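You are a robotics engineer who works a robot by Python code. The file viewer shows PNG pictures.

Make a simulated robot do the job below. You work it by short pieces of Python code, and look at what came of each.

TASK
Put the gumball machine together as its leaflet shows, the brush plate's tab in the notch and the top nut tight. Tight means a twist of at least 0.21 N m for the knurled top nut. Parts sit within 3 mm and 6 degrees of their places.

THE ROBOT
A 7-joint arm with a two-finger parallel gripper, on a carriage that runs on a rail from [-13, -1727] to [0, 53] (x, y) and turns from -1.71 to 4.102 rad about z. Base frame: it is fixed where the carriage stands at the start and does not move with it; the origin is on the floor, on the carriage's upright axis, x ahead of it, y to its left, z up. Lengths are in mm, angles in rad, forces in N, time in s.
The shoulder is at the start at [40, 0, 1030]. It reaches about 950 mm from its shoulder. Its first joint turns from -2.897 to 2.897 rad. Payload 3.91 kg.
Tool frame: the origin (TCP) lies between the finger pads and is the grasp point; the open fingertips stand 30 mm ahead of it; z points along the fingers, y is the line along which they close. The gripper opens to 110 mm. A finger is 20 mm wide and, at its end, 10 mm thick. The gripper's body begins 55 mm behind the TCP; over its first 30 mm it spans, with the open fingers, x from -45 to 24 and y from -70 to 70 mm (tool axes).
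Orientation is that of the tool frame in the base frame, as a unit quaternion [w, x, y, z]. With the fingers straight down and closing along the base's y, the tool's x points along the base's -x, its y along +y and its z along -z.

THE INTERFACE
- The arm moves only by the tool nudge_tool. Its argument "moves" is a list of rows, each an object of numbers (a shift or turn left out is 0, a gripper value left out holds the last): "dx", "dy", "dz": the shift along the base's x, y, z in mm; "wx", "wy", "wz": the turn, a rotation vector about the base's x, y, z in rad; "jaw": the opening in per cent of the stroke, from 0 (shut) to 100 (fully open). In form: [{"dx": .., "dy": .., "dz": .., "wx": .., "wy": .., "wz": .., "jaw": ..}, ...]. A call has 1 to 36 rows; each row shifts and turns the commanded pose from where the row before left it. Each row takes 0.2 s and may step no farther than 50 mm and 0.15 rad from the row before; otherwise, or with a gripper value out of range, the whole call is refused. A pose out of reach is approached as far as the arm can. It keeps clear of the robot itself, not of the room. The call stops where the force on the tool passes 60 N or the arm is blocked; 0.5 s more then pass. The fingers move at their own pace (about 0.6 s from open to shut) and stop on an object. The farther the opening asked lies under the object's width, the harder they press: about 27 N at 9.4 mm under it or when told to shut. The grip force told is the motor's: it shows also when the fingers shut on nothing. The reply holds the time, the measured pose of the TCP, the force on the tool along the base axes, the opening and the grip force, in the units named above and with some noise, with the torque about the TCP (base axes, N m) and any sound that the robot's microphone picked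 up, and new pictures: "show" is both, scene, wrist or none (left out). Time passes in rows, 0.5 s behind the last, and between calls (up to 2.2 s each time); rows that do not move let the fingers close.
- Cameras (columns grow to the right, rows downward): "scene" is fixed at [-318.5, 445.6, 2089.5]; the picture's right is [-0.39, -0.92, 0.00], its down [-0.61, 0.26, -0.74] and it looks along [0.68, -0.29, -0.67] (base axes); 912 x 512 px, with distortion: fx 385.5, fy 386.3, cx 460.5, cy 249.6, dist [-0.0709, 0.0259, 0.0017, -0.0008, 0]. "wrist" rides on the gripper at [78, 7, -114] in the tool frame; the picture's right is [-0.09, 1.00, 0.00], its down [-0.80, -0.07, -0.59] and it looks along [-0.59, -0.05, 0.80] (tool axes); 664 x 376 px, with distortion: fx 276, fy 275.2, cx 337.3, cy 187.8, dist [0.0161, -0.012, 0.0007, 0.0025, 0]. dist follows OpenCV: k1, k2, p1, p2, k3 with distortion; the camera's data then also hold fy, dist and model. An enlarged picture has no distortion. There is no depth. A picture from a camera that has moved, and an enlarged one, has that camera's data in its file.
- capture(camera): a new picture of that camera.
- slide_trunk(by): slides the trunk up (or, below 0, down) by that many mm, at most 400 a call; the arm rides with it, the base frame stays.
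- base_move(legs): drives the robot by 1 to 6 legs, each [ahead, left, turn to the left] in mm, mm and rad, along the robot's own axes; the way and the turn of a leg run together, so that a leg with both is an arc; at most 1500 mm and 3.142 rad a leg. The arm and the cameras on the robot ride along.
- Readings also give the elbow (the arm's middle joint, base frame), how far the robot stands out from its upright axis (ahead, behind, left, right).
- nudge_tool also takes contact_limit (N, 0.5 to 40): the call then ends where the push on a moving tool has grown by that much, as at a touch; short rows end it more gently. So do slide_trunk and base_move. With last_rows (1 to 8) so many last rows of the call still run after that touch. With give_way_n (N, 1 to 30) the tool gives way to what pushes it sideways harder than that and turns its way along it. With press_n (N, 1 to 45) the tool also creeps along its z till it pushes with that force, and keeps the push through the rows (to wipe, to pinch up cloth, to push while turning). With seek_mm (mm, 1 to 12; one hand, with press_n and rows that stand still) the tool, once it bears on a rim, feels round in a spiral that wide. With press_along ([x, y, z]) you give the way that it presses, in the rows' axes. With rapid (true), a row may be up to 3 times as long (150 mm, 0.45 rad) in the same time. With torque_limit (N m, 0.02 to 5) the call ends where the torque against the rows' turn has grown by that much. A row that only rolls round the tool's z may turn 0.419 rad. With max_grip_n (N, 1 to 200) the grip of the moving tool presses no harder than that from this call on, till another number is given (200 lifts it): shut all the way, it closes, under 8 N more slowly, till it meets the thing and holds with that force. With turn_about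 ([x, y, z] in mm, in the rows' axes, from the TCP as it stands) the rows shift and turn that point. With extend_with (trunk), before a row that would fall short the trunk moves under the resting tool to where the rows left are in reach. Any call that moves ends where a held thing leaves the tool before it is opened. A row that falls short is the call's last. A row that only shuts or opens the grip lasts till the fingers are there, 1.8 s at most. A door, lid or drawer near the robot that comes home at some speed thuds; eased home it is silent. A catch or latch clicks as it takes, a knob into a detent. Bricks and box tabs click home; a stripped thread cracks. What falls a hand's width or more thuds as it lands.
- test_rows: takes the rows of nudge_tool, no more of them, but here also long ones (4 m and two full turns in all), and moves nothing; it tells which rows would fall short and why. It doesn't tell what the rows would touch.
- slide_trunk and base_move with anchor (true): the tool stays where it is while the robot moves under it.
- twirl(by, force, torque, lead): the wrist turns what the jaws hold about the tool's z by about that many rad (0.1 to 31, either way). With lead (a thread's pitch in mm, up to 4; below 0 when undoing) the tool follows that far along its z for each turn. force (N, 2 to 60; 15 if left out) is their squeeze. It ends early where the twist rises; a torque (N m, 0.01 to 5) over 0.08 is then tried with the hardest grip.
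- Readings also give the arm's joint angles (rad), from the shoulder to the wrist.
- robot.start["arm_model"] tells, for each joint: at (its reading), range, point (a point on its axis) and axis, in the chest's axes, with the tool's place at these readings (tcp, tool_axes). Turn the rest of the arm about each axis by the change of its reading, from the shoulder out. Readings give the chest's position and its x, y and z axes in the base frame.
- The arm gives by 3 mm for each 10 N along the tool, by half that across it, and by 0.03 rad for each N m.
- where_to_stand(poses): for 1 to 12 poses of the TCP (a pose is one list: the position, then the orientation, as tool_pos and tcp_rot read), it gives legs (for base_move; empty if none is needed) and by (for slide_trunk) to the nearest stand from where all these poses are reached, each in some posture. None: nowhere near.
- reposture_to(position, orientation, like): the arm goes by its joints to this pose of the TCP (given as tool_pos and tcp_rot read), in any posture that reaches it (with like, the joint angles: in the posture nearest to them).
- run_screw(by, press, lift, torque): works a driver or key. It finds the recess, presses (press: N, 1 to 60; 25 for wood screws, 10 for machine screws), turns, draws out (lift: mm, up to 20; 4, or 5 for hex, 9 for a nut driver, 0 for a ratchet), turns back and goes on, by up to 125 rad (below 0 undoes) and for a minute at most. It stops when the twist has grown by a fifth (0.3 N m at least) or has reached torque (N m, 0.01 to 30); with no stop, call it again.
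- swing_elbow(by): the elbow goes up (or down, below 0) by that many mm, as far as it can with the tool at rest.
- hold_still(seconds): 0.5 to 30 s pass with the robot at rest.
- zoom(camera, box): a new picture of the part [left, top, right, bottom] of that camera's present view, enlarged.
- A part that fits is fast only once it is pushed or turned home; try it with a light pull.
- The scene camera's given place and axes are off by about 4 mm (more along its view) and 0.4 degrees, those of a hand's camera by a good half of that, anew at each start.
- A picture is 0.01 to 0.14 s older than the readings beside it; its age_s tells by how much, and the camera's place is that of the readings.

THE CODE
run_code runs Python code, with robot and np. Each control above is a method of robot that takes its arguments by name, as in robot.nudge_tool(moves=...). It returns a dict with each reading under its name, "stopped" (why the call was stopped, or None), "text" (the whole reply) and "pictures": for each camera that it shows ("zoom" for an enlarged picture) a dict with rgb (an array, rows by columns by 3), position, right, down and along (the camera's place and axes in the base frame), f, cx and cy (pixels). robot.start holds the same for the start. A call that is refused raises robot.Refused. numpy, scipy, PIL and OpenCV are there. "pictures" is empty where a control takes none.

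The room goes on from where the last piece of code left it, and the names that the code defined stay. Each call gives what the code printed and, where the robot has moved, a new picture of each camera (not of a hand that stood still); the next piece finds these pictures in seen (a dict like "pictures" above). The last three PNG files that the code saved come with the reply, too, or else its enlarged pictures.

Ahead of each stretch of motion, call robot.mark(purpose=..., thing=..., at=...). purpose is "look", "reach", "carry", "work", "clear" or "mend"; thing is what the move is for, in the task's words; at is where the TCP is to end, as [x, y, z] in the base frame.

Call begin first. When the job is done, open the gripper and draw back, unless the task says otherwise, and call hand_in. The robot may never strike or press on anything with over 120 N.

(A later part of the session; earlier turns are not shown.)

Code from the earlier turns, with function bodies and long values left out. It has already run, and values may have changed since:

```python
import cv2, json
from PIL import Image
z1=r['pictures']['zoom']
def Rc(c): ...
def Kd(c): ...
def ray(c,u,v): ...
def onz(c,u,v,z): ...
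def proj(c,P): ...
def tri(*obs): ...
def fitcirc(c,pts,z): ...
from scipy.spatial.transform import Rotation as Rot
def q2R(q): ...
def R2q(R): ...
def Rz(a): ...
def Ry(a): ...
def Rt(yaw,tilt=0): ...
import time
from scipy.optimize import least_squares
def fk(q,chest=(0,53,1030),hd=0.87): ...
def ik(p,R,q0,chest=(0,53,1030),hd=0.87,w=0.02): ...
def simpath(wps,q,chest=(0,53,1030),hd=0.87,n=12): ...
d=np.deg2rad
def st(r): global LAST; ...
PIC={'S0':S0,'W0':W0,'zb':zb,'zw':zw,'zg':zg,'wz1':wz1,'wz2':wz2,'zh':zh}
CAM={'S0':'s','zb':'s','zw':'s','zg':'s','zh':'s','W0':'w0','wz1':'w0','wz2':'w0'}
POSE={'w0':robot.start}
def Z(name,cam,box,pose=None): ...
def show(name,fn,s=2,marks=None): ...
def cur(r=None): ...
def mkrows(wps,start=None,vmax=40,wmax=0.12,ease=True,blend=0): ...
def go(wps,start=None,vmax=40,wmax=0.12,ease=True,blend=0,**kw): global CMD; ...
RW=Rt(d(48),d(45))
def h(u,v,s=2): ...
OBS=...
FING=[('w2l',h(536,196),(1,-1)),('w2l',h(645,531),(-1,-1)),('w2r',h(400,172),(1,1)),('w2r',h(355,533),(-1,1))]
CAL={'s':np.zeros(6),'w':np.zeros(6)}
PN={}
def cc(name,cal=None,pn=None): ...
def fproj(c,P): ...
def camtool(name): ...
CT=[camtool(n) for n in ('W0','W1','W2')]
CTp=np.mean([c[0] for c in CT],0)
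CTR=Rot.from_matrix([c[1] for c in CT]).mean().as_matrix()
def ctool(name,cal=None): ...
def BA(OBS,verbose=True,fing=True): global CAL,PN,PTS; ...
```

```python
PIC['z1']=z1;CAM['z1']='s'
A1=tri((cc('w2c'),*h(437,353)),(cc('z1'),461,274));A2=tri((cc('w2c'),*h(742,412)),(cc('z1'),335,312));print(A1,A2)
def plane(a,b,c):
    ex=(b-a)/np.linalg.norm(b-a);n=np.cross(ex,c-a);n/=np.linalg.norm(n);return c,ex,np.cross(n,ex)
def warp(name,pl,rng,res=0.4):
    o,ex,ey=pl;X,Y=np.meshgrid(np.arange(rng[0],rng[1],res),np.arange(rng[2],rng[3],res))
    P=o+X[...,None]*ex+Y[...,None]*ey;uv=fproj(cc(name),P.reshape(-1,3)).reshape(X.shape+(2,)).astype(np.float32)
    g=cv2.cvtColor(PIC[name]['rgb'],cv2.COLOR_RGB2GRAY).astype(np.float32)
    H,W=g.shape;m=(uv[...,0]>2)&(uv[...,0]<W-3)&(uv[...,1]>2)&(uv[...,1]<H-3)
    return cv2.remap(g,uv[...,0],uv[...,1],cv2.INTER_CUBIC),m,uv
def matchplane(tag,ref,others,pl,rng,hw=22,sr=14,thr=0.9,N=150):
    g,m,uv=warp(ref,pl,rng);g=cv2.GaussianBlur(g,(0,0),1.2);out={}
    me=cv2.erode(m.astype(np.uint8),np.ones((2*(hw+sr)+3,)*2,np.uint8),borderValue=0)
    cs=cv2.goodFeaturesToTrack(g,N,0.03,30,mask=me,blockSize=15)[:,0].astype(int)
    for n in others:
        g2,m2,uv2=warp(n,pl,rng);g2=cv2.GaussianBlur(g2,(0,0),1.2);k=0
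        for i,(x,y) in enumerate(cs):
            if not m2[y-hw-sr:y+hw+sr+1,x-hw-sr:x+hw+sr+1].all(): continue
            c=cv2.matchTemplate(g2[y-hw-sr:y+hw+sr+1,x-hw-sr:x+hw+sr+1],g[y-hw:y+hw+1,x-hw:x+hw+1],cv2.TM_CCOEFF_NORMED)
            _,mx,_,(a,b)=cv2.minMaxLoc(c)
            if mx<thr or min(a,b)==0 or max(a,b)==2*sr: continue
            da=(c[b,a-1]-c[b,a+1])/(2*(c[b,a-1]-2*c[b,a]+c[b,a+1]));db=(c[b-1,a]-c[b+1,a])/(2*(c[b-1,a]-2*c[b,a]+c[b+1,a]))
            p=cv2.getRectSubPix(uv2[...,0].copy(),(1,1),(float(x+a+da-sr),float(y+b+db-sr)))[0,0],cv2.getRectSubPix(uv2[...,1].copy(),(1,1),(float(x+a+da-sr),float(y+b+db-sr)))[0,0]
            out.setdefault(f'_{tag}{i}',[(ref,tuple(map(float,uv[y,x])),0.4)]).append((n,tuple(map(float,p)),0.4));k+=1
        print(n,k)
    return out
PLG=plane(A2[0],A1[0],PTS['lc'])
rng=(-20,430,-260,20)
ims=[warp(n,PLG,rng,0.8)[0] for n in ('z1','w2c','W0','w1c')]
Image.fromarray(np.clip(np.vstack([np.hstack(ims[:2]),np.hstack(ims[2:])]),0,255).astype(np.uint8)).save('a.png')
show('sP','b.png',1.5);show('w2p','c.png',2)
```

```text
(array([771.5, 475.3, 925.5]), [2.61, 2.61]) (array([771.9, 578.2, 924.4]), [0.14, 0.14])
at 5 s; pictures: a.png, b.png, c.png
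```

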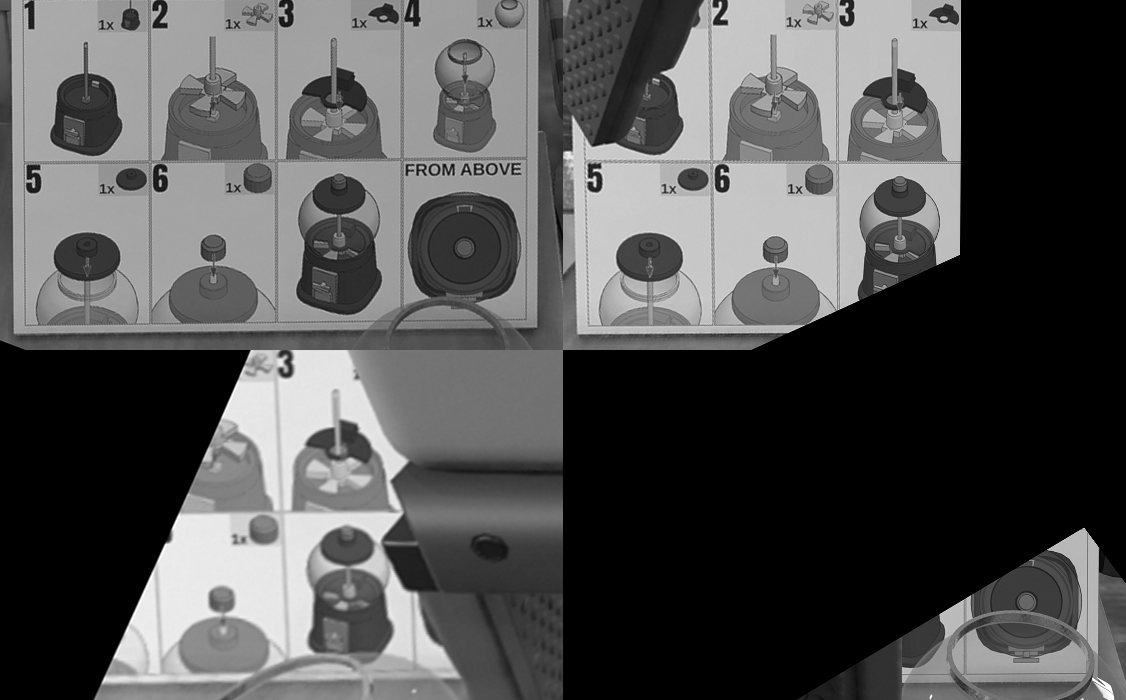

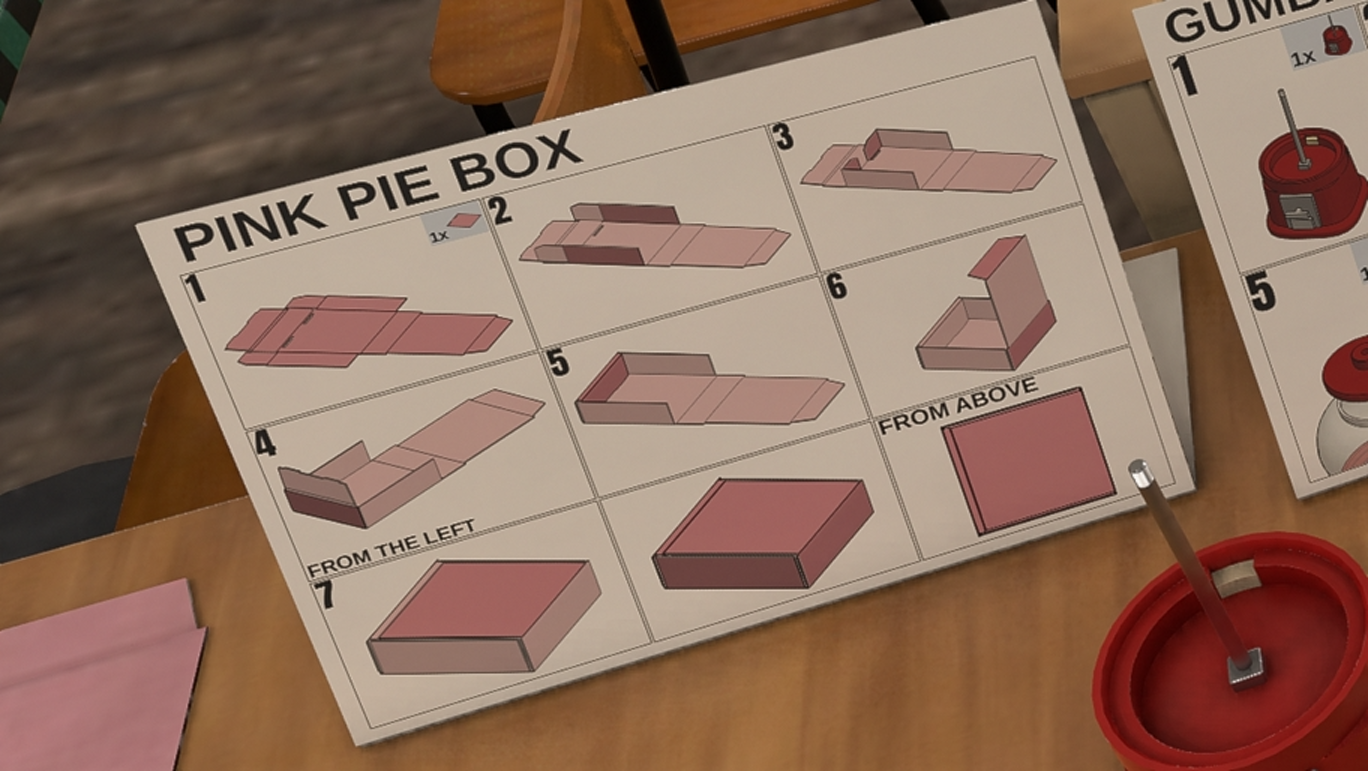

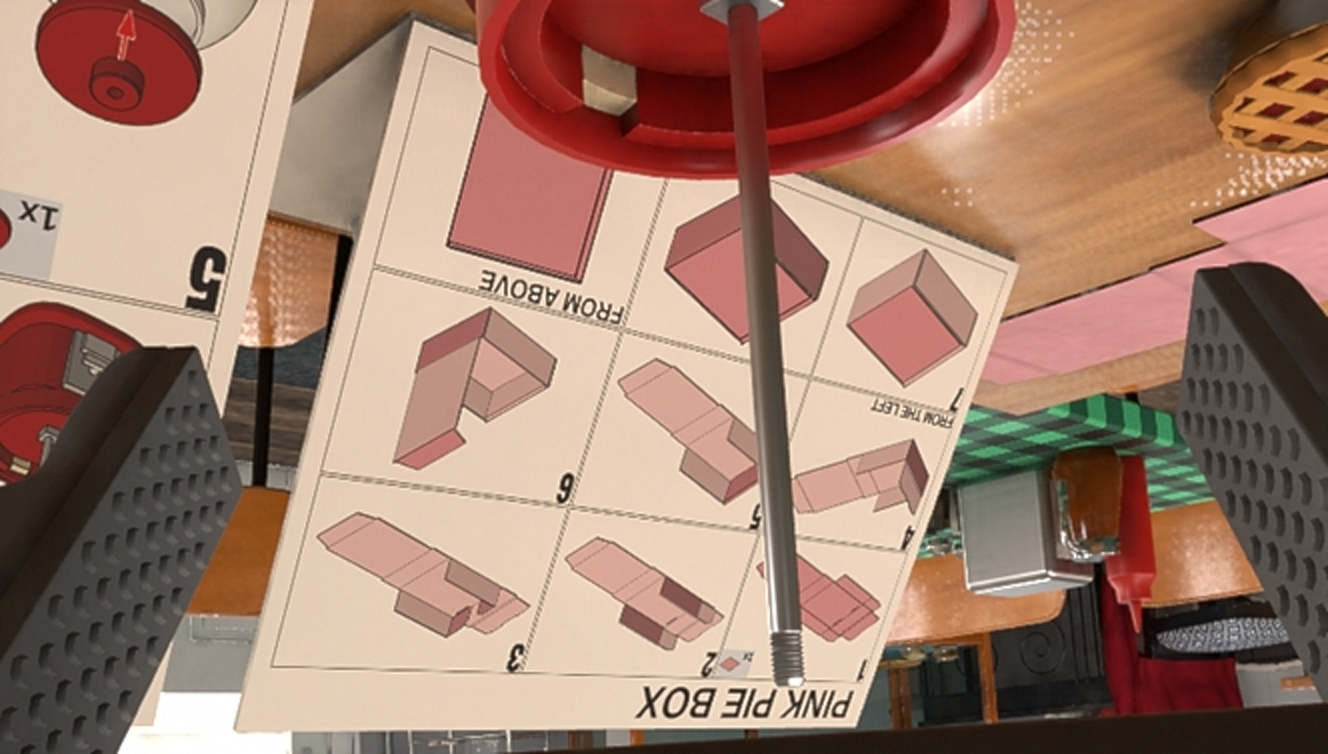

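```python
MG=matchplane('g','z1',['w2c','w2q','w2s','w1c','W0','wz2'],PLG,(-20,430,-300,20),N=70)
B=[tri((cc('w2p'),*h(*a)),(cc('sP'),*h(*b,1.5))) for a,b in [((272,666),(1035,57)),((1007,270),(371,728)),((863,681),(181,275))]];print(B)
PLP=plane(B[2][0],B[0][0],B[1][0])
MP=matchplane('p','sP',['w2p'],PLP,(-20,430,-320,20),N=40)
print(len(MG),len(MP))
O2=dict(OBS);O2.update(MG);O2.update(MP)
for k in ('C1','C2','T1','T2','v1','v2','v3','v4','v5','v6','v7','v8'): O2[k]=[(o[0],o[1],1.2) for o in OBS[k]]
t0=time.time();BA(O2);print(time.time()-t0)
```

```text
w2c 32
w2q 4
w2s 31
w1c 0
W0 9
wz2 0
[(array([ 863.3,  745.6, 1038.9]), [0.88, 0.88]), (array([ 737.6, 1150.8,  811.4]), [1.01, 1.01]), (array([ 868. , 1148. , 1039.8]), [1.41, 1.41])]
w2p 33
39 33
rms 0.28854567470438425 CAL {'s': array([ 1.6,  2.2, -4.9,  1.2, -1.8,  4.4]), 'w': array([ 0.2, -0.9, -1.7,  2.7, -1.5,  1.9])} sd [3.4 2.5 2.4 1.5 2.2 2.  0.3 0.6 0.7 2.4 1.3 1. ] finger [ 9.8 29.4 55.3] PN {'w0': array([ 0. ,  0.1,  0.1,  0.4, -0.3,  0.3]), 'w1': array([-0. ,  0. ,  0. , -0. ,  0.1,  0.2]), 'w2': array([ 0. , -0.1, -0.1,  0.1,  0.4, -0.7])}
C1 [371.2 362.  797.7] [2.1 0.9 4.3] [[-0.2, -0.1], [-0.3, -0.5], [0.1, 0.9]]
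C2 [468.8 355.1 798.9] [1.2 0.8 1.7] [[0.7, -1.7], [0.2, -0.4], [1.0, 2.0], [0.4, 0.6]]
T1 [415.1 425.8 803.3] [4.  0.9 7.3] [[0.2, 0.7], [0.6, 0.2]]
T2 [433.9 424.9 796.8] [5.  0.9 8.9] [[0.0, 0.0], [0.0, 0.0]]
nut [398.4 294.2 816.6] [1.5 0.8 2.7] [[-0.3, 0.1], [-0.1, 0.3]]
whole [476.1 519.3 830.5] [1.9 1.1 2.7] [[0.2, -0.2], [0.1, -0.5], [-0.2, 0.3]]
lhole [614.  535.5 830. ] [1.6 1.  1.3] [[0.2, 0.4], [-0.3, 0.1], [-0.1, -0.2], [0.6, -0.2]]
v1 [493.2 472.9 808.9] [1.3 1.  1.5] [[0.0, -0.7], [-0.8, -0.2], [-0.1, -0.2], [0.3, -0.4]]
v2 [459.  470.4 809. ] [1.3 1.  1.6] [[-1.1, 0.9], [-0.9, -0.1], [-0.7, -1.6]]
v3 [427.9 499.6 808.3] [2.4 1.1 4.1] [[-0.1, 0.3], [-0.4, -1.1], [0.7, 1.9]]
v4 [426.6 533.4 807.4] [2.1 1.2 3.4] [[0.0, -0.1], [0.3, -0.3], [-0.4, 0.3]]
v5 [455.1 565.  808.6] [2.1 1.3 3.2] [[-0.4, 0.6], [-0.5, 0.3], [0.9, 0.2]]
v6 [488.7 567.2 808.6] [2.3 1.3 3.2] [[0.2, -0.2], [-0.0, -1.0], [-0.1, 0.9]]
v7 [520.2 538.3 809.2] [2.8 1.2 3.9] [[0.4, -0.3], [-0.0, -0.4]]
v8 [521.2 504.6 810. ] [3.1 1.1 4.5] [[0.4, -0.3], [0.1, -0.5], [-0.1, 0.1]]
sq1 [518.9 692.7 909.2] [1.1 1.3 1. ] [[-0.3, 0.3], [0.0, 0.9]]
sq2 [519.1 707.7 909.3] [1.1 1.3 1. ] [[0.1, -0.1], [-0.0, -0.2]]
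sq3 [533.8 692.2 909.5] [1.1 1.3 1. ] [[-0.1, 0.0], [-0.0, 0.1]]
rod [ 526.   698.9 1082.2] [1.1 1.2 0.8] [[0.1, -0.1], [0.1, -0.3]]
lc [703.6 676.1 811.4] [1.9 1.4 1.8] [[0.1, -0.0], [0.0, -0.0]]
11.536766767501831
at 5 s; pictures: none, as the robot has not moved
```

```python
from scipy.ndimage import map_coordinates, gaussian_filter
def circ(cx,cy,z,r,a0=0,a1=360,n=36):
    a=np.deg2rad(np.linspace(a0,a1,n,endpoint=False)+(a1-a0)/n/2);return np.c_[cx+r*np.cos(a),cy+r*np.sin(a),np.full(n,z)],np.c_[-np.sin(a),np.cos(a),np.zeros(n)]
def seg(a,b,n=8,m=0.12):
    a=np.array(a,float);b=np.array(b,float);t=np.linspace(m,1-m,n)[:,None];return a+(b-a)*t,np.tile((b-a)/np.linalg.norm(b-a),(n,1))
def loc(cx,cy,yaw,x,y,z):
    c,s=np.cos(np.deg2rad(yaw)),np.sin(np.deg2rad(yaw));return [cx+c*x-s*y,cy+s*x+c*y,z]
def pol(cx,cy,a,r,z): return loc(cx,cy,a,r,0,z)
_GI={}
def findedges(name,P,Tg,sr=4,cam=None,minc=2.0):
    c=cam or cc(name)
    if name not in _GI or _GI[name][0] is not PIC[name]: _GI[name]=(PIC[name],gaussian_filter(PIC[name]['rgb'].astype(float),(0.7,0.7,0)))
    im=_GI[name][1];uv=fproj(c,P);t=fproj(c,P+0.2*Tg)-uv;t/=np.linalg.norm(t,axis=1)[:,None];n=np.c_[-t[:,1],t[:,0]]
    s=np.arange(-sr-1,sr+1.01,0.25);H,W=im.shape[:2]
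    pr=0
    for k in (-2,-1,0,1,2):
        q=uv[:,None,:]+k*t[:,None,:]+s[None,:,None]*n[:,None,:]
        pr=pr+np.stack([map_coordinates(im[...,ch],[q[...,1],q[...,0]],order=1,mode='nearest') for ch in range(3)],-1)/5
    g=np.linalg.norm(pr[:,4:]-pr[:,:-4],axis=2);ss=s[2:-2]
    i=np.argmax(g*np.exp(-0.5*(ss/(sr*0.9))**2),1);ok=(i>0)&(i<len(ss)-1)&(g[np.arange(len(i)),i]>minc)&(uv[:,0]>4)&(uv[:,0]<W-5)&(uv[:,1]>4)&(uv[:,1]<H-5)
    off=np.zeros(len(i))
    for j in np.where(ok)[0]:
        lo,hi=max(i[j]-3,0),min(i[j]+4,len(ss));w=np.maximum(g[j,lo:hi]-0.6*g[j,i[j]],0);off[j]=(w*ss[lo:hi]).sum()/w.sum()
    return uv+off[:,None]*n,n,ok
class NS(dict):
    __getattr__=dict.__getitem__
M=NS(wx=474,wy=519,wa=2.7,wvz=808.7,wR=50,wva=19.7,whz=830.5,whr=4.6,wtr=10.5,
 px=421,py=367,pa=86,pz=798.5,pR=50,pri=13.4,pro=20,psa=80,ptw=7.5,ptr=58.5,pbz=816,pb0=23,pb1=42,pbw=14,
 nx=398.4,ny=294.2,nz=816.6,nr=10.7,
 lx=614,ly=535.5,lz=830,lhr=4.6,lkr=16,ldz=815,ldr=50,
 gx=593,gy=348.5,gz=924,gro=45.5,gri=42,gbz=802,gbo=60.5,gbi=57,
 bx=526.3,by=699.8,ba=-1.5,bz=926,bro=67,bri=62,blz=920,blr=52,bsz=909.3,bsw=7.5,bfz=899,bnw=10,bnz=912)
def curves(m):
    C={}
    for k in range(4):
        a=m.wa+90*k
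        C[f'w_arc{k}']=circ(m.wx,m.wy,m.wvz,m.wR,a-17,a+17,8)
        for s in (-1,1): C[f'w_e{k}{s}']=seg(pol(m.wx,m.wy,a+s*m.wva,26,m.wvz),pol(m.wx,m.wy,a+s*m.wva,m.wR,m.wvz),6)
    C['w_hole']=circ(m.wx,m.wy,m.whz,m.whr,n=16);C['w_top']=circ(m.wx,m.wy,m.whz,m.wtr,n=24)
    L=lambda x,y,z:loc(m.px,m.py,m.pa,x,y,z)
    C['p_arc1']=circ(m.px,m.py,m.pz,m.pR,m.pa+25,m.pa+76,12);C['p_arc2']=circ(m.px,m.py,m.pz,m.pR,m.pa-76,m.pa-25,12)
    C['p_ri']=circ(m.px,m.py,m.pz,m.pri,n=24);C['p_ro']=circ(m.px,m.py,m.pz,m.pro,m.pa+90,m.pa+270,18)
    for s in (-1,1):
        C[f'p_e{s}']=seg(pol(m.px,m.py,m.pa+s*m.psa,21,m.pz),pol(m.px,m.py,m.pa+s*m.psa,m.pR,m.pz))
        C[f'p_t{s}']=seg(L(50,s*m.ptw,m.pz),L(m.ptr,s*m.ptw,m.pz),3,.25);C[f'p_b{s}']=seg(L(m.pb0,s*m.pbw,m.pbz),L(m.pb1,s*m.pbw,m.pbz),5,.2)
    C['p_te']=seg(L(m.ptr,-m.ptw,m.pz),L(m.ptr,m.ptw,m.pz),4,.2)
    C['p_bi']=seg(L(m.pb0,-m.pbw,m.pbz),L(m.pb0,m.pbw,m.pbz),6,.2);C['p_bo']=seg(L(m.pb1,-m.pbw,m.pbz),L(m.pb1,m.pbw,m.pbz),6,.2)
    C['n_top']=circ(m.nx,m.ny,m.nz,m.nr,n=20)
    C['l_hole']=circ(m.lx,m.ly,m.lz,m.lhr,n=16);C['l_knob']=circ(m.lx,m.ly,m.lz,m.lkr,n=24);C['l_disc']=circ(m.lx,m.ly,m.ldz,m.ldr,n=36)
    C['g_o']=circ(m.gx,m.gy,m.gz,m.gro);C['g_i']=circ(m.gx,m.gy,m.gz,m.gri);C['g_bo']=circ(m.gx,m.gy,m.gbz,m.gbo);C['g_bi']=circ(m.gx,m.gy,m.gbz,m.gbi)
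    C['b_o']=circ(m.bx,m.by,m.bz,m.bro,n=48);C['b_i']=circ(m.bx,m.by,m.bz,m.bri,n=48);C['b_l']=circ(m.bx,m.by,m.blz,m.blr,m.ba+14,m.ba+346,n=44)
    C['b_f']=circ(m.bx,m.by,m.bfz,m.blr,m.ba+14,m.ba+70,n=10)
    Lb=lambda x,y,z,k=0:loc(m.bx,m.by,m.ba+90*k,x,y,z)
    for k in range(4): C[f'b_s{k}']=seg(Lb(m.bsw,-m.bsw,m.bsz,k),Lb(m.bsw,m.bsw,m.bsz,k),4,.2)
    return C
def overlay(name,keys,fn,s=2,m=None,cam=None,C=None,crop=None):
    C=C or curves(m or M);c=cam or cc(name)
    uv=np.vstack([fproj(c,C[k][0]) for k in C if any(k.startswith(p) for p in keys)])
    show(name,fn,s,uv)
overlay('w1a',['p_','n_'],'a.png');overlay('w2a',['b_'],'b.png');overlay('zg',['g_','l_'],'c.png',1.5)
```

```text
at 5 s; pictures: a.png, b.png, c.png
```

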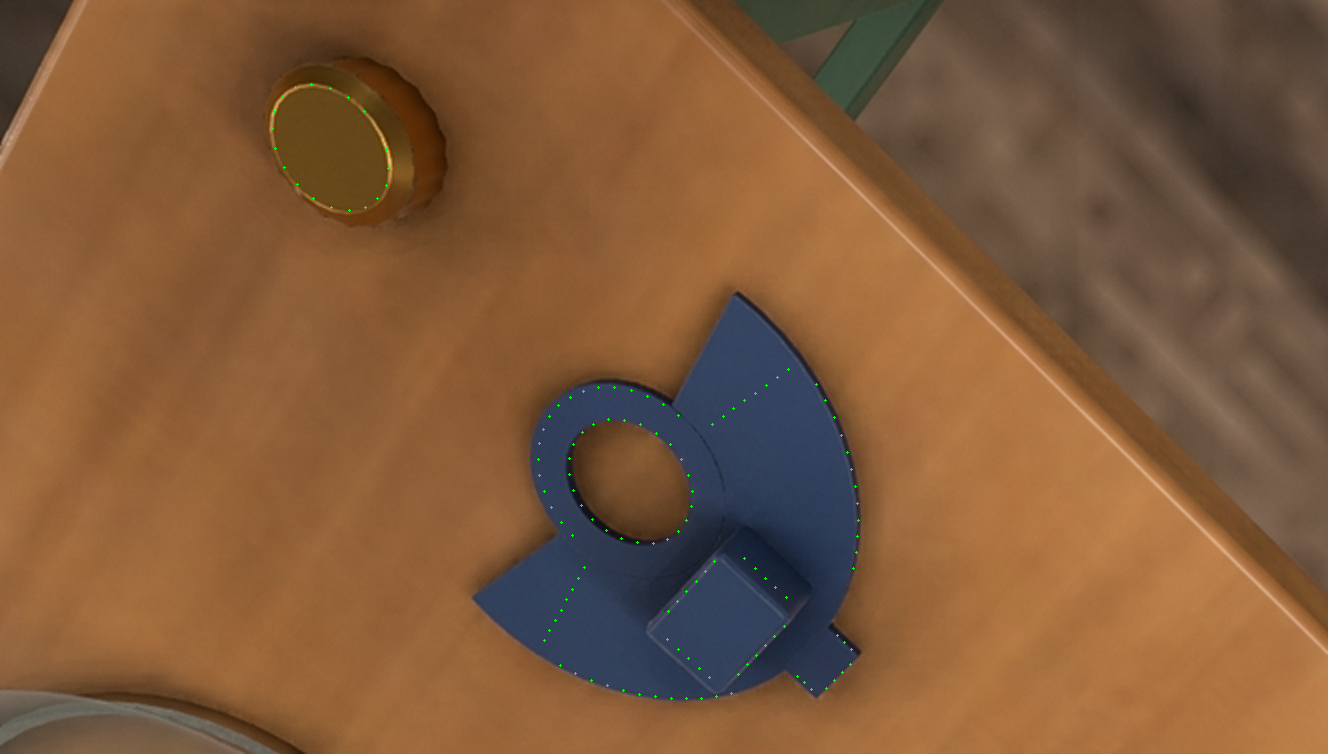

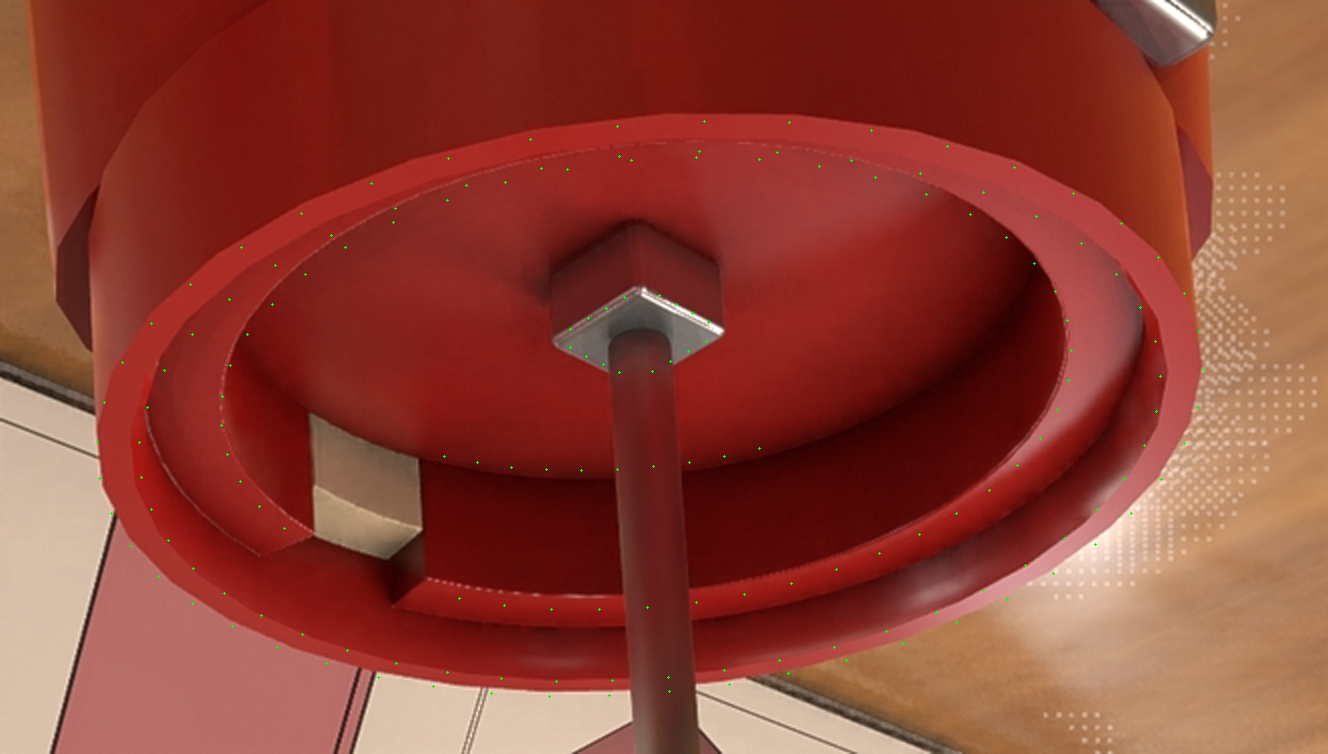

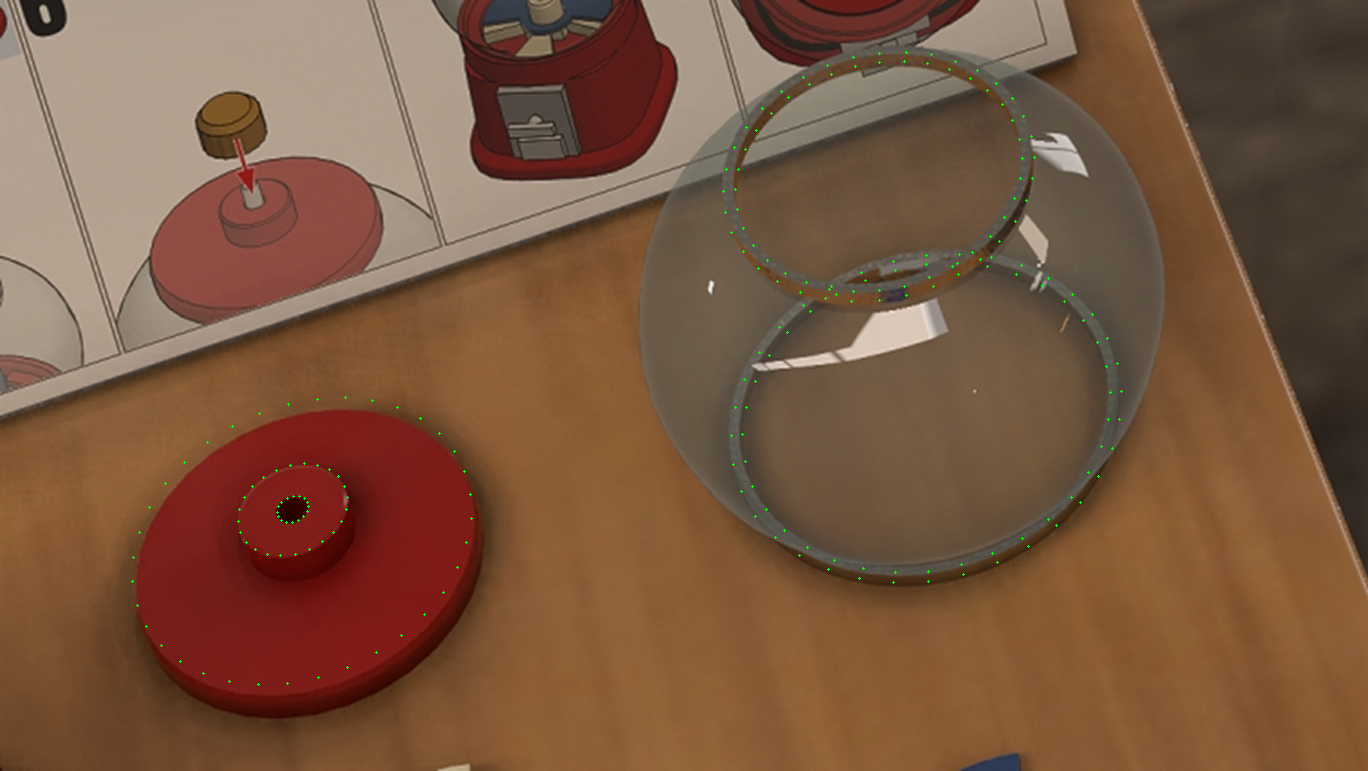

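```python
M.update(psa=100,pbz=820,pro=21,pz=798.2,bz=924,blz=917,ldz=809,bfz=900,gz=924.5)
EV={'zw':['w_','p_','n_'],'s2g':['w_','p_'],'w1a':['p_','n_'],'w1b':['w_','l_hole','l_knob'],'wz2':['g_','l_'],'w1c':['g_'],'zg':['g_','l_'],'zb':['b_o','b_i','b_l','b_s','l_'],'w2a':['b_'],'wz1':['p_e-1','p_arc2']}
def joint(EV,OB,srs=(4,2.5,2),free=None,fitcal=True,verbose=True):
    global CAL,PN
    keys=[k for k in M if (free is None or k in free)];names=list(OB)
    poses=sorted(({CAM[n] for o in OB.values() for n,*_ in o}|{CAM[n] for n in EV})-{'s'})
    for k in poses: PN.setdefault(k,np.zeros(6))
    bypic={}
    for i,k in enumerate(names):
        for o in OB[k]: bypic.setdefault(o[0],[]).append((i,o[1],o[2] if len(o)>2 else 0.7))
    P0=np.array([tri(*[(cc(o[0]),*o[1]) for o in OB[k]])[0] for k in names]).reshape(-1,3);fg=np.array([9.8,29.6,55.2]);m0=np.array([M[k] for k in keys])
    for sr in srs:
        C=curves(M);E={}
        for n,pf in EV.items():
            ks=[k for k in C if any(k.startswith(p) for p in pf)]
            E[n]=(ks,)+findedges(n,np.vstack([C[k][0] for k in ks]),np.vstack([C[k][1] for k in ks]),sr)
        a=15+6*len(poses);b=a+len(keys)
        def un(x):
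            m=NS(M);m.update(zip(keys,x[a:b]));pn=dict(PN);pn.update({k:x[15+6*i:21+6*i] for i,k in enumerate(poses)})
            return {'s':x[:6],'w':x[6:12]},pn,m,x[b:].reshape(-1,3)
        cal0=np.r_[CAL['s'],CAL['w']]
        def f(x):
            cal,pn,m,P=un(x);r=[x[:3]/5,x[3:6]/7,x[6:9]/2.5,x[9:12]/4,[(x[12]-10)/1.0,(x[13]-30)/1.0,(x[14]-55)/0.3],(x[a:b]-m0)/10]
            if not fitcal: r.append((x[:12]-cal0)/0.01)
            for k in poses: r+=[pn[k][:3]/0.3,pn[k][3:]/0.8]
            for n,l in bypic.items():
                r.append(((fproj(cc(n,cal,pn),P[[q[0] for q in l]])-np.array([q[1] for q in l]))/np.array([q[2] for q in l])[:,None]).ravel())
            for n,uv,s in FING: r.append((fproj(ctool(n,cal),np.array([s[0]*x[12],s[1]*x[14],x[13]]))[0]-uv)/2.5)
            C=curves(m)
            for n,(ks,uv,nn,ok) in E.items():
                r.append((((fproj(cc(n,cal,pn),np.vstack([C[k][0] for k in ks]))-uv)*nn).sum(1))[ok]/0.7)
            return np.concatenate(r)
        x0=np.r_[CAL['s'],CAL['w'],fg,np.concatenate([PN[k] for k in poses]),[M[k] for k in keys],P0.ravel()]
        s=least_squares(f,x0,loss='cauchy',f_scale=1.5,max_nfev=12);CAL,PN,m,P0=un(s.x);M.update(m);fg=s.x[12:15]
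    sd=np.sqrt(np.diag(np.linalg.inv(s.jac.T@s.jac)))
    print('med',np.median(np.abs(s.fun)),'CAL',CAL,'sd',sd[:12],'finger',fg,'PN',PN)
    print(', '.join(f'{k}={M[k]:.1f}±{sd[a+i]:.1f}' for i,k in enumerate(keys)))
    print({k:P0[i] for i,k in enumerate(names) if k[0]!='_'})
OB={k:v for k,v in O2.items() if k in('rod','lc')};OB.update(list(MG.items())[::2]);OB.update(list(MP.items())[::2])
t0=time.time();joint(EV,OB);print(time.time()-t0)
overlay('w1b',['w_','l_'],'a.png');overlay('w2a',['b_'],'b.png');overlay('w1c',['g_'],'c.png',2)
```

```text
med 0.2998936588815001 CAL {'s': array([ 2.3,  3.2, -4.2,  0.6, -2.1,  5.3]), 'w': array([ 0.4, -0.6, -2.6,  0.1, -0.4,  2.1])} sd [1.5 1.2 1.6 0.7 1.1 0.8 0.2 0.4 0.8 0.8 1.  0.9] finger [ 9.8 29.9 55.8] PN {'w0': array([ 0.2,  0.2, -0. ,  0.6,  0.1, -0.2]), 'w1': array([-0.5, -0.1,  0.2,  0.7,  0.4,  0.1]), 'w2': array([ 0.1, -0.1, -0.1, -0.8, -0.4, -0.7])}
wx=472.8±0.9, wy=517.6±0.6, wa=3.1±0.1, wvz=809.9±1.1, wR=50.1±0.1, wva=19.9±0.0, whz=834.2±1.1, whr=4.5±0.1, wtr=11.1±0.1, px=418.6±0.8, py=365.9±0.5, pa=86.0±0.1, pz=802.2±1.1, pR=49.9±0.1, pri=13.3±0.0, pro=21.0±0.1, psa=100.1±0.1, ptw=7.9±0.1, ptr=58.5±0.1, pbz=823.7±1.1, pb0=22.0±0.1, pb1=42.2±0.1, pbw=13.9±0.1, nx=396.7±0.9, ny=293.4±0.5, nz=817.5±1.4, nr=11.0±0.1, lx=612.4±1.0, ly=534.2±0.6, lz=830.3±1.0, lhr=4.6±0.1, lkr=16.1±0.1, ldz=809.7±1.0, ldr=49.9±0.1, gx=591.2±0.9, gy=347.5±0.5, gz=926.3±0.9, gro=46.1±0.1, gri=43.6±0.1, gbz=803.8±1.0, gbo=58.8±0.1, gbi=58.5±0.1, bx=525.6±0.8, by=698.5±0.8, ba=0.4±1.1, bz=924.7±0.7, bro=66.8±0.1, bri=62.7±0.1, blz=917.5±0.8, blr=51.4±0.1, bsz=909.1±0.8, bsw=8.1±0.1, bfz=899.9±0.8, bnw=10.0±10.0, bnz=912.0±10.0
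{'rod': array([ 524.8,  697.5, 1081.8]), 'lc': array([703. , 674.7, 810.7])}
63.005414724349976
at 5 s; pictures: a.png, b.png, c.png
```

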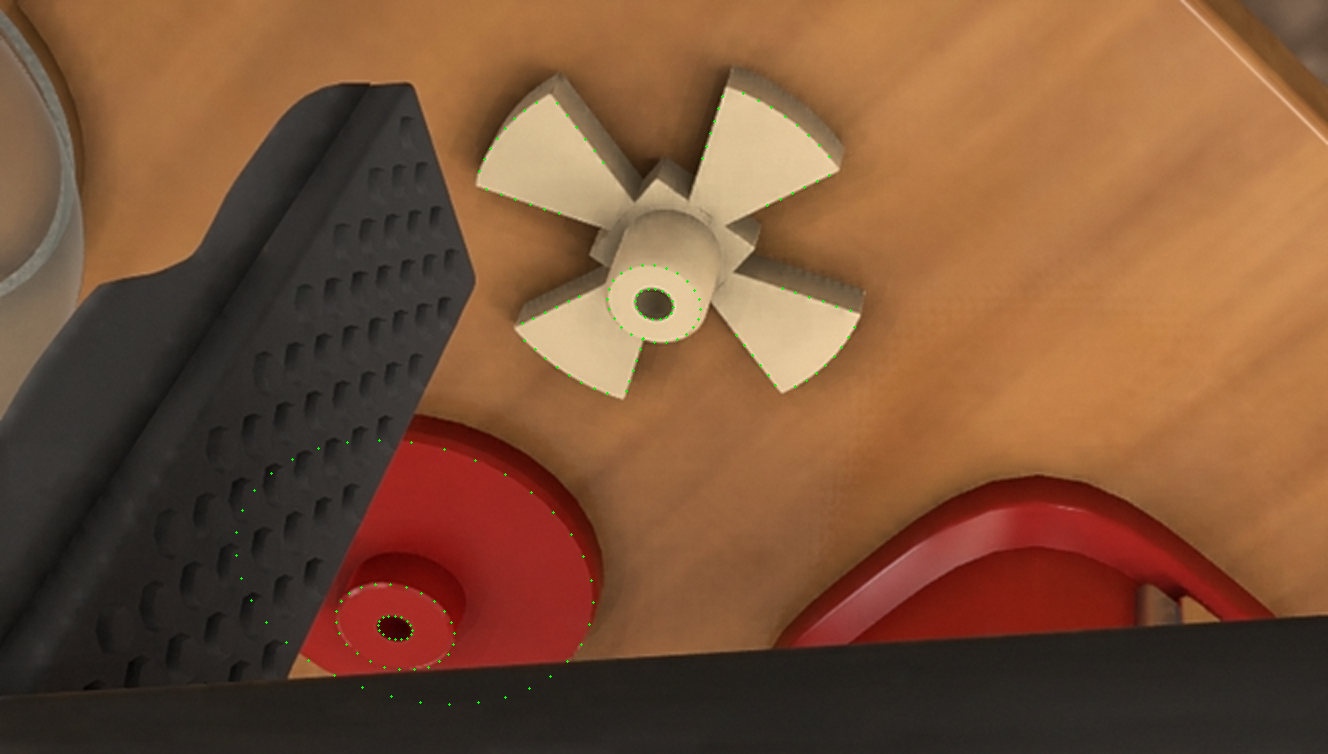

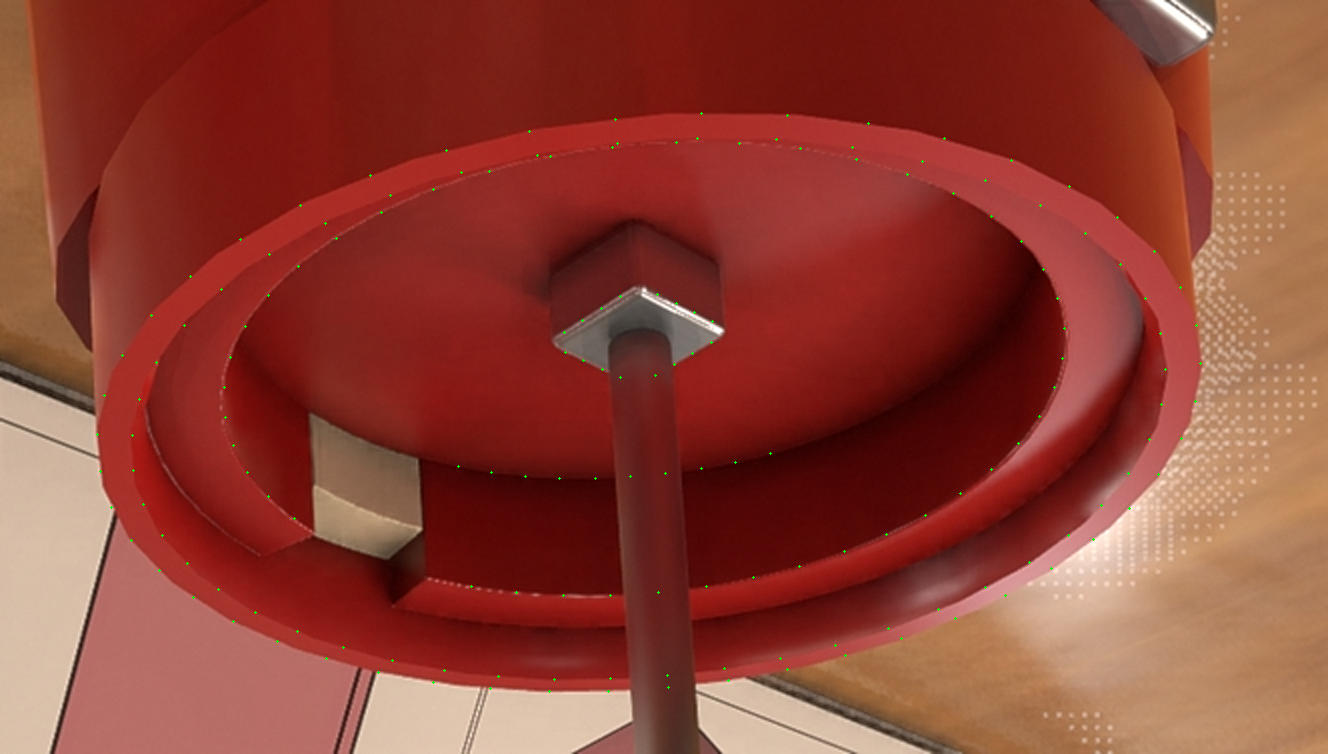

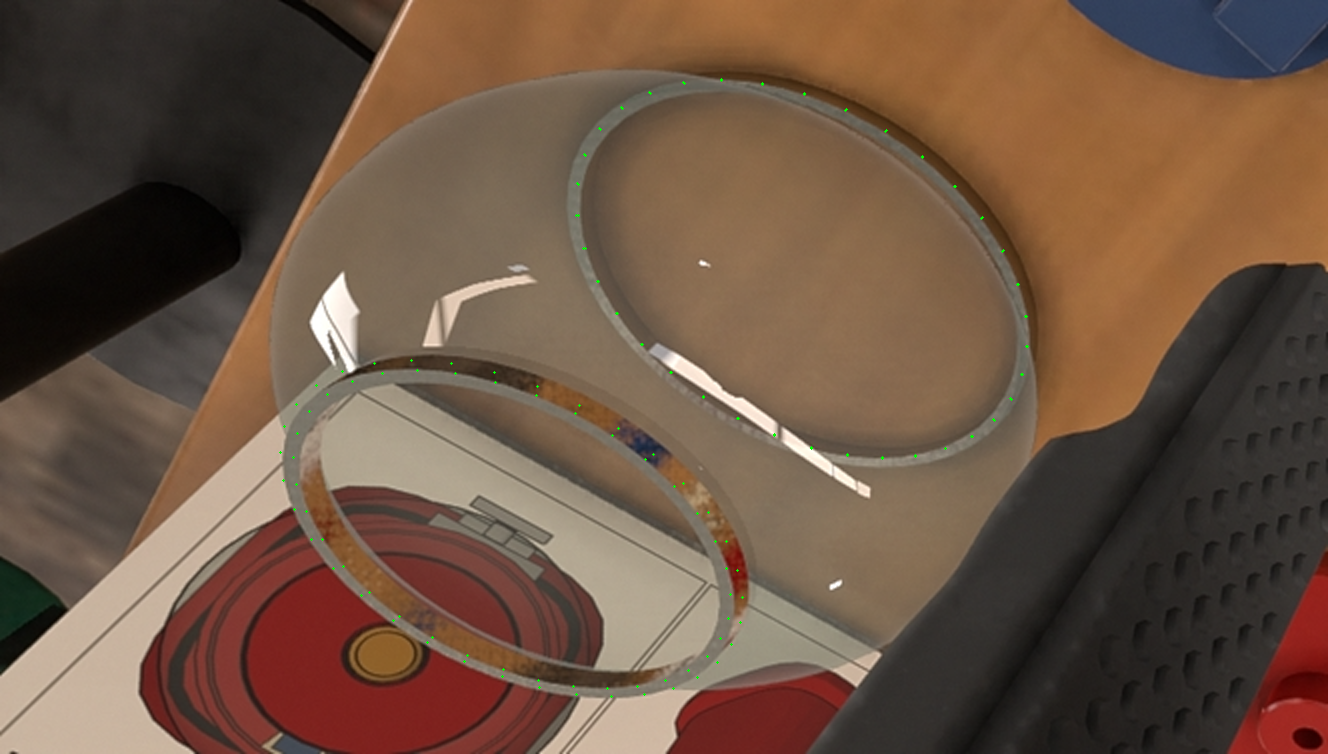

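```python
def hv(a): return np.array([np.cos(d(a)),np.sin(d(a)),0.])
UP=np.array([0,0,1.])
pg=np.array([473.3,518,842.3])-13*hv(48)
robot.mark(purpose='reach',thing='dispensing wheel',at=pg.round().tolist())
r=go([(pg-30*hv(48)+42*UP,RW,50)])
POSE['w3']=LAST
Z('w3a','wrist',[255,30,425,140],'w3');PIC['W3']=robot.capture(camera='wrist')['pictures']['wrist'];CAM['W3']='w3'
overlay('w3a',['w_'],'a.png')
print(camtool('W3')[0])
```

```text
7 rows
t 7.1 pos [446.4, 485.5, 884.2] q [0.349, -0.376, 0.844, 0.156] F [0.0, -0.1, -0.7] T [-0.03, 0.0, 0.04] w 49.4 gf 0.0 stop None
   J [0.11, 0.562, -0.042, 2.1, -0.305, -0.316, 0.23] chest [0.5, 57.5, 1030.0] elbow [193.1, 245.6, 1331.8]
   off [ 1.9 -0.5 -0.1] rot [-0.   1.2  0.8] mrad
[  76.3    7.2 -115. ]
at 7 s; pictures: scene, wrist, a.png
```

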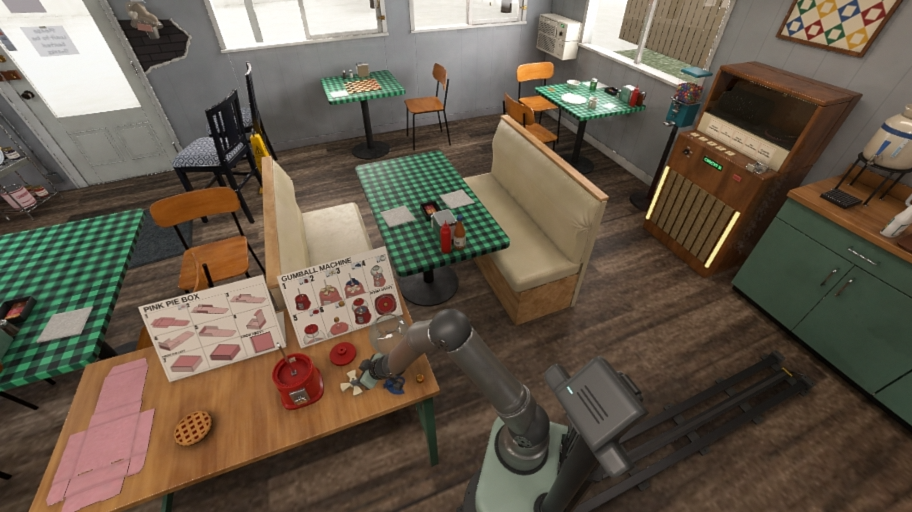

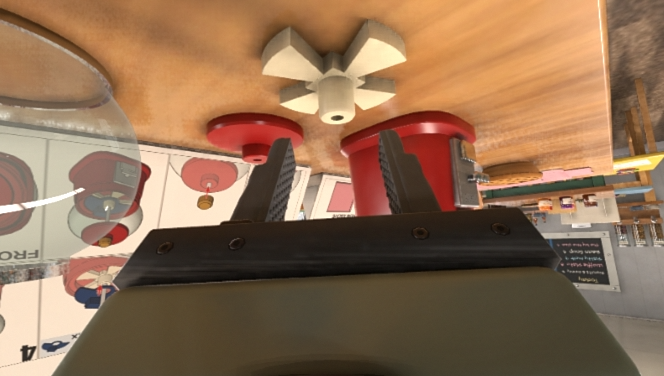

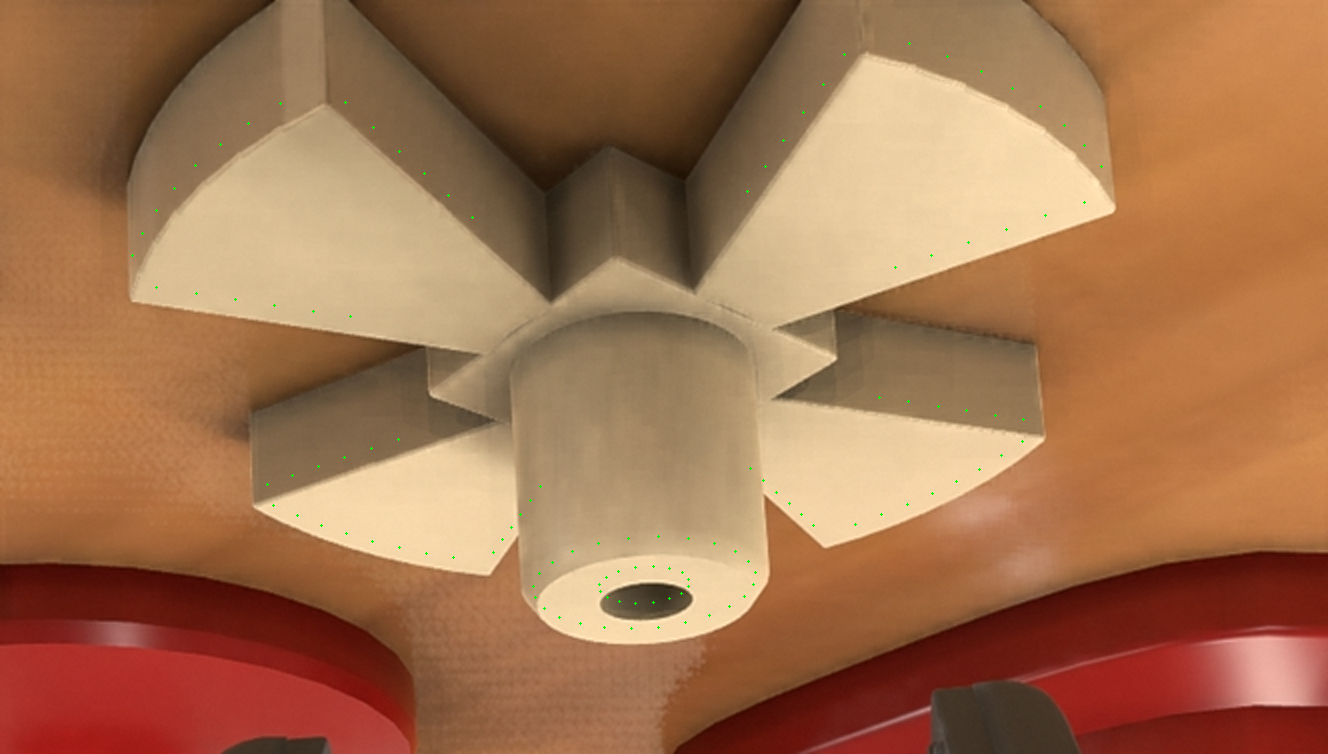

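```python
Z('w3b','wrist',[195,105,315,173],'w3');Z('w3c','wrist',[0,0,330,300],'w3');Z('w3d','wrist',[0,215,130,290],'w3');Z('w3e','wrist',[245,10,425,130],'w3');Z('w3f','wrist',[330,100,500,200],'w3')
show('w3b','a.png');show('w3c','b.png');show('w3d','c.png')
```

```text
at 7 s; pictures: a.png, b.png, c.png
```

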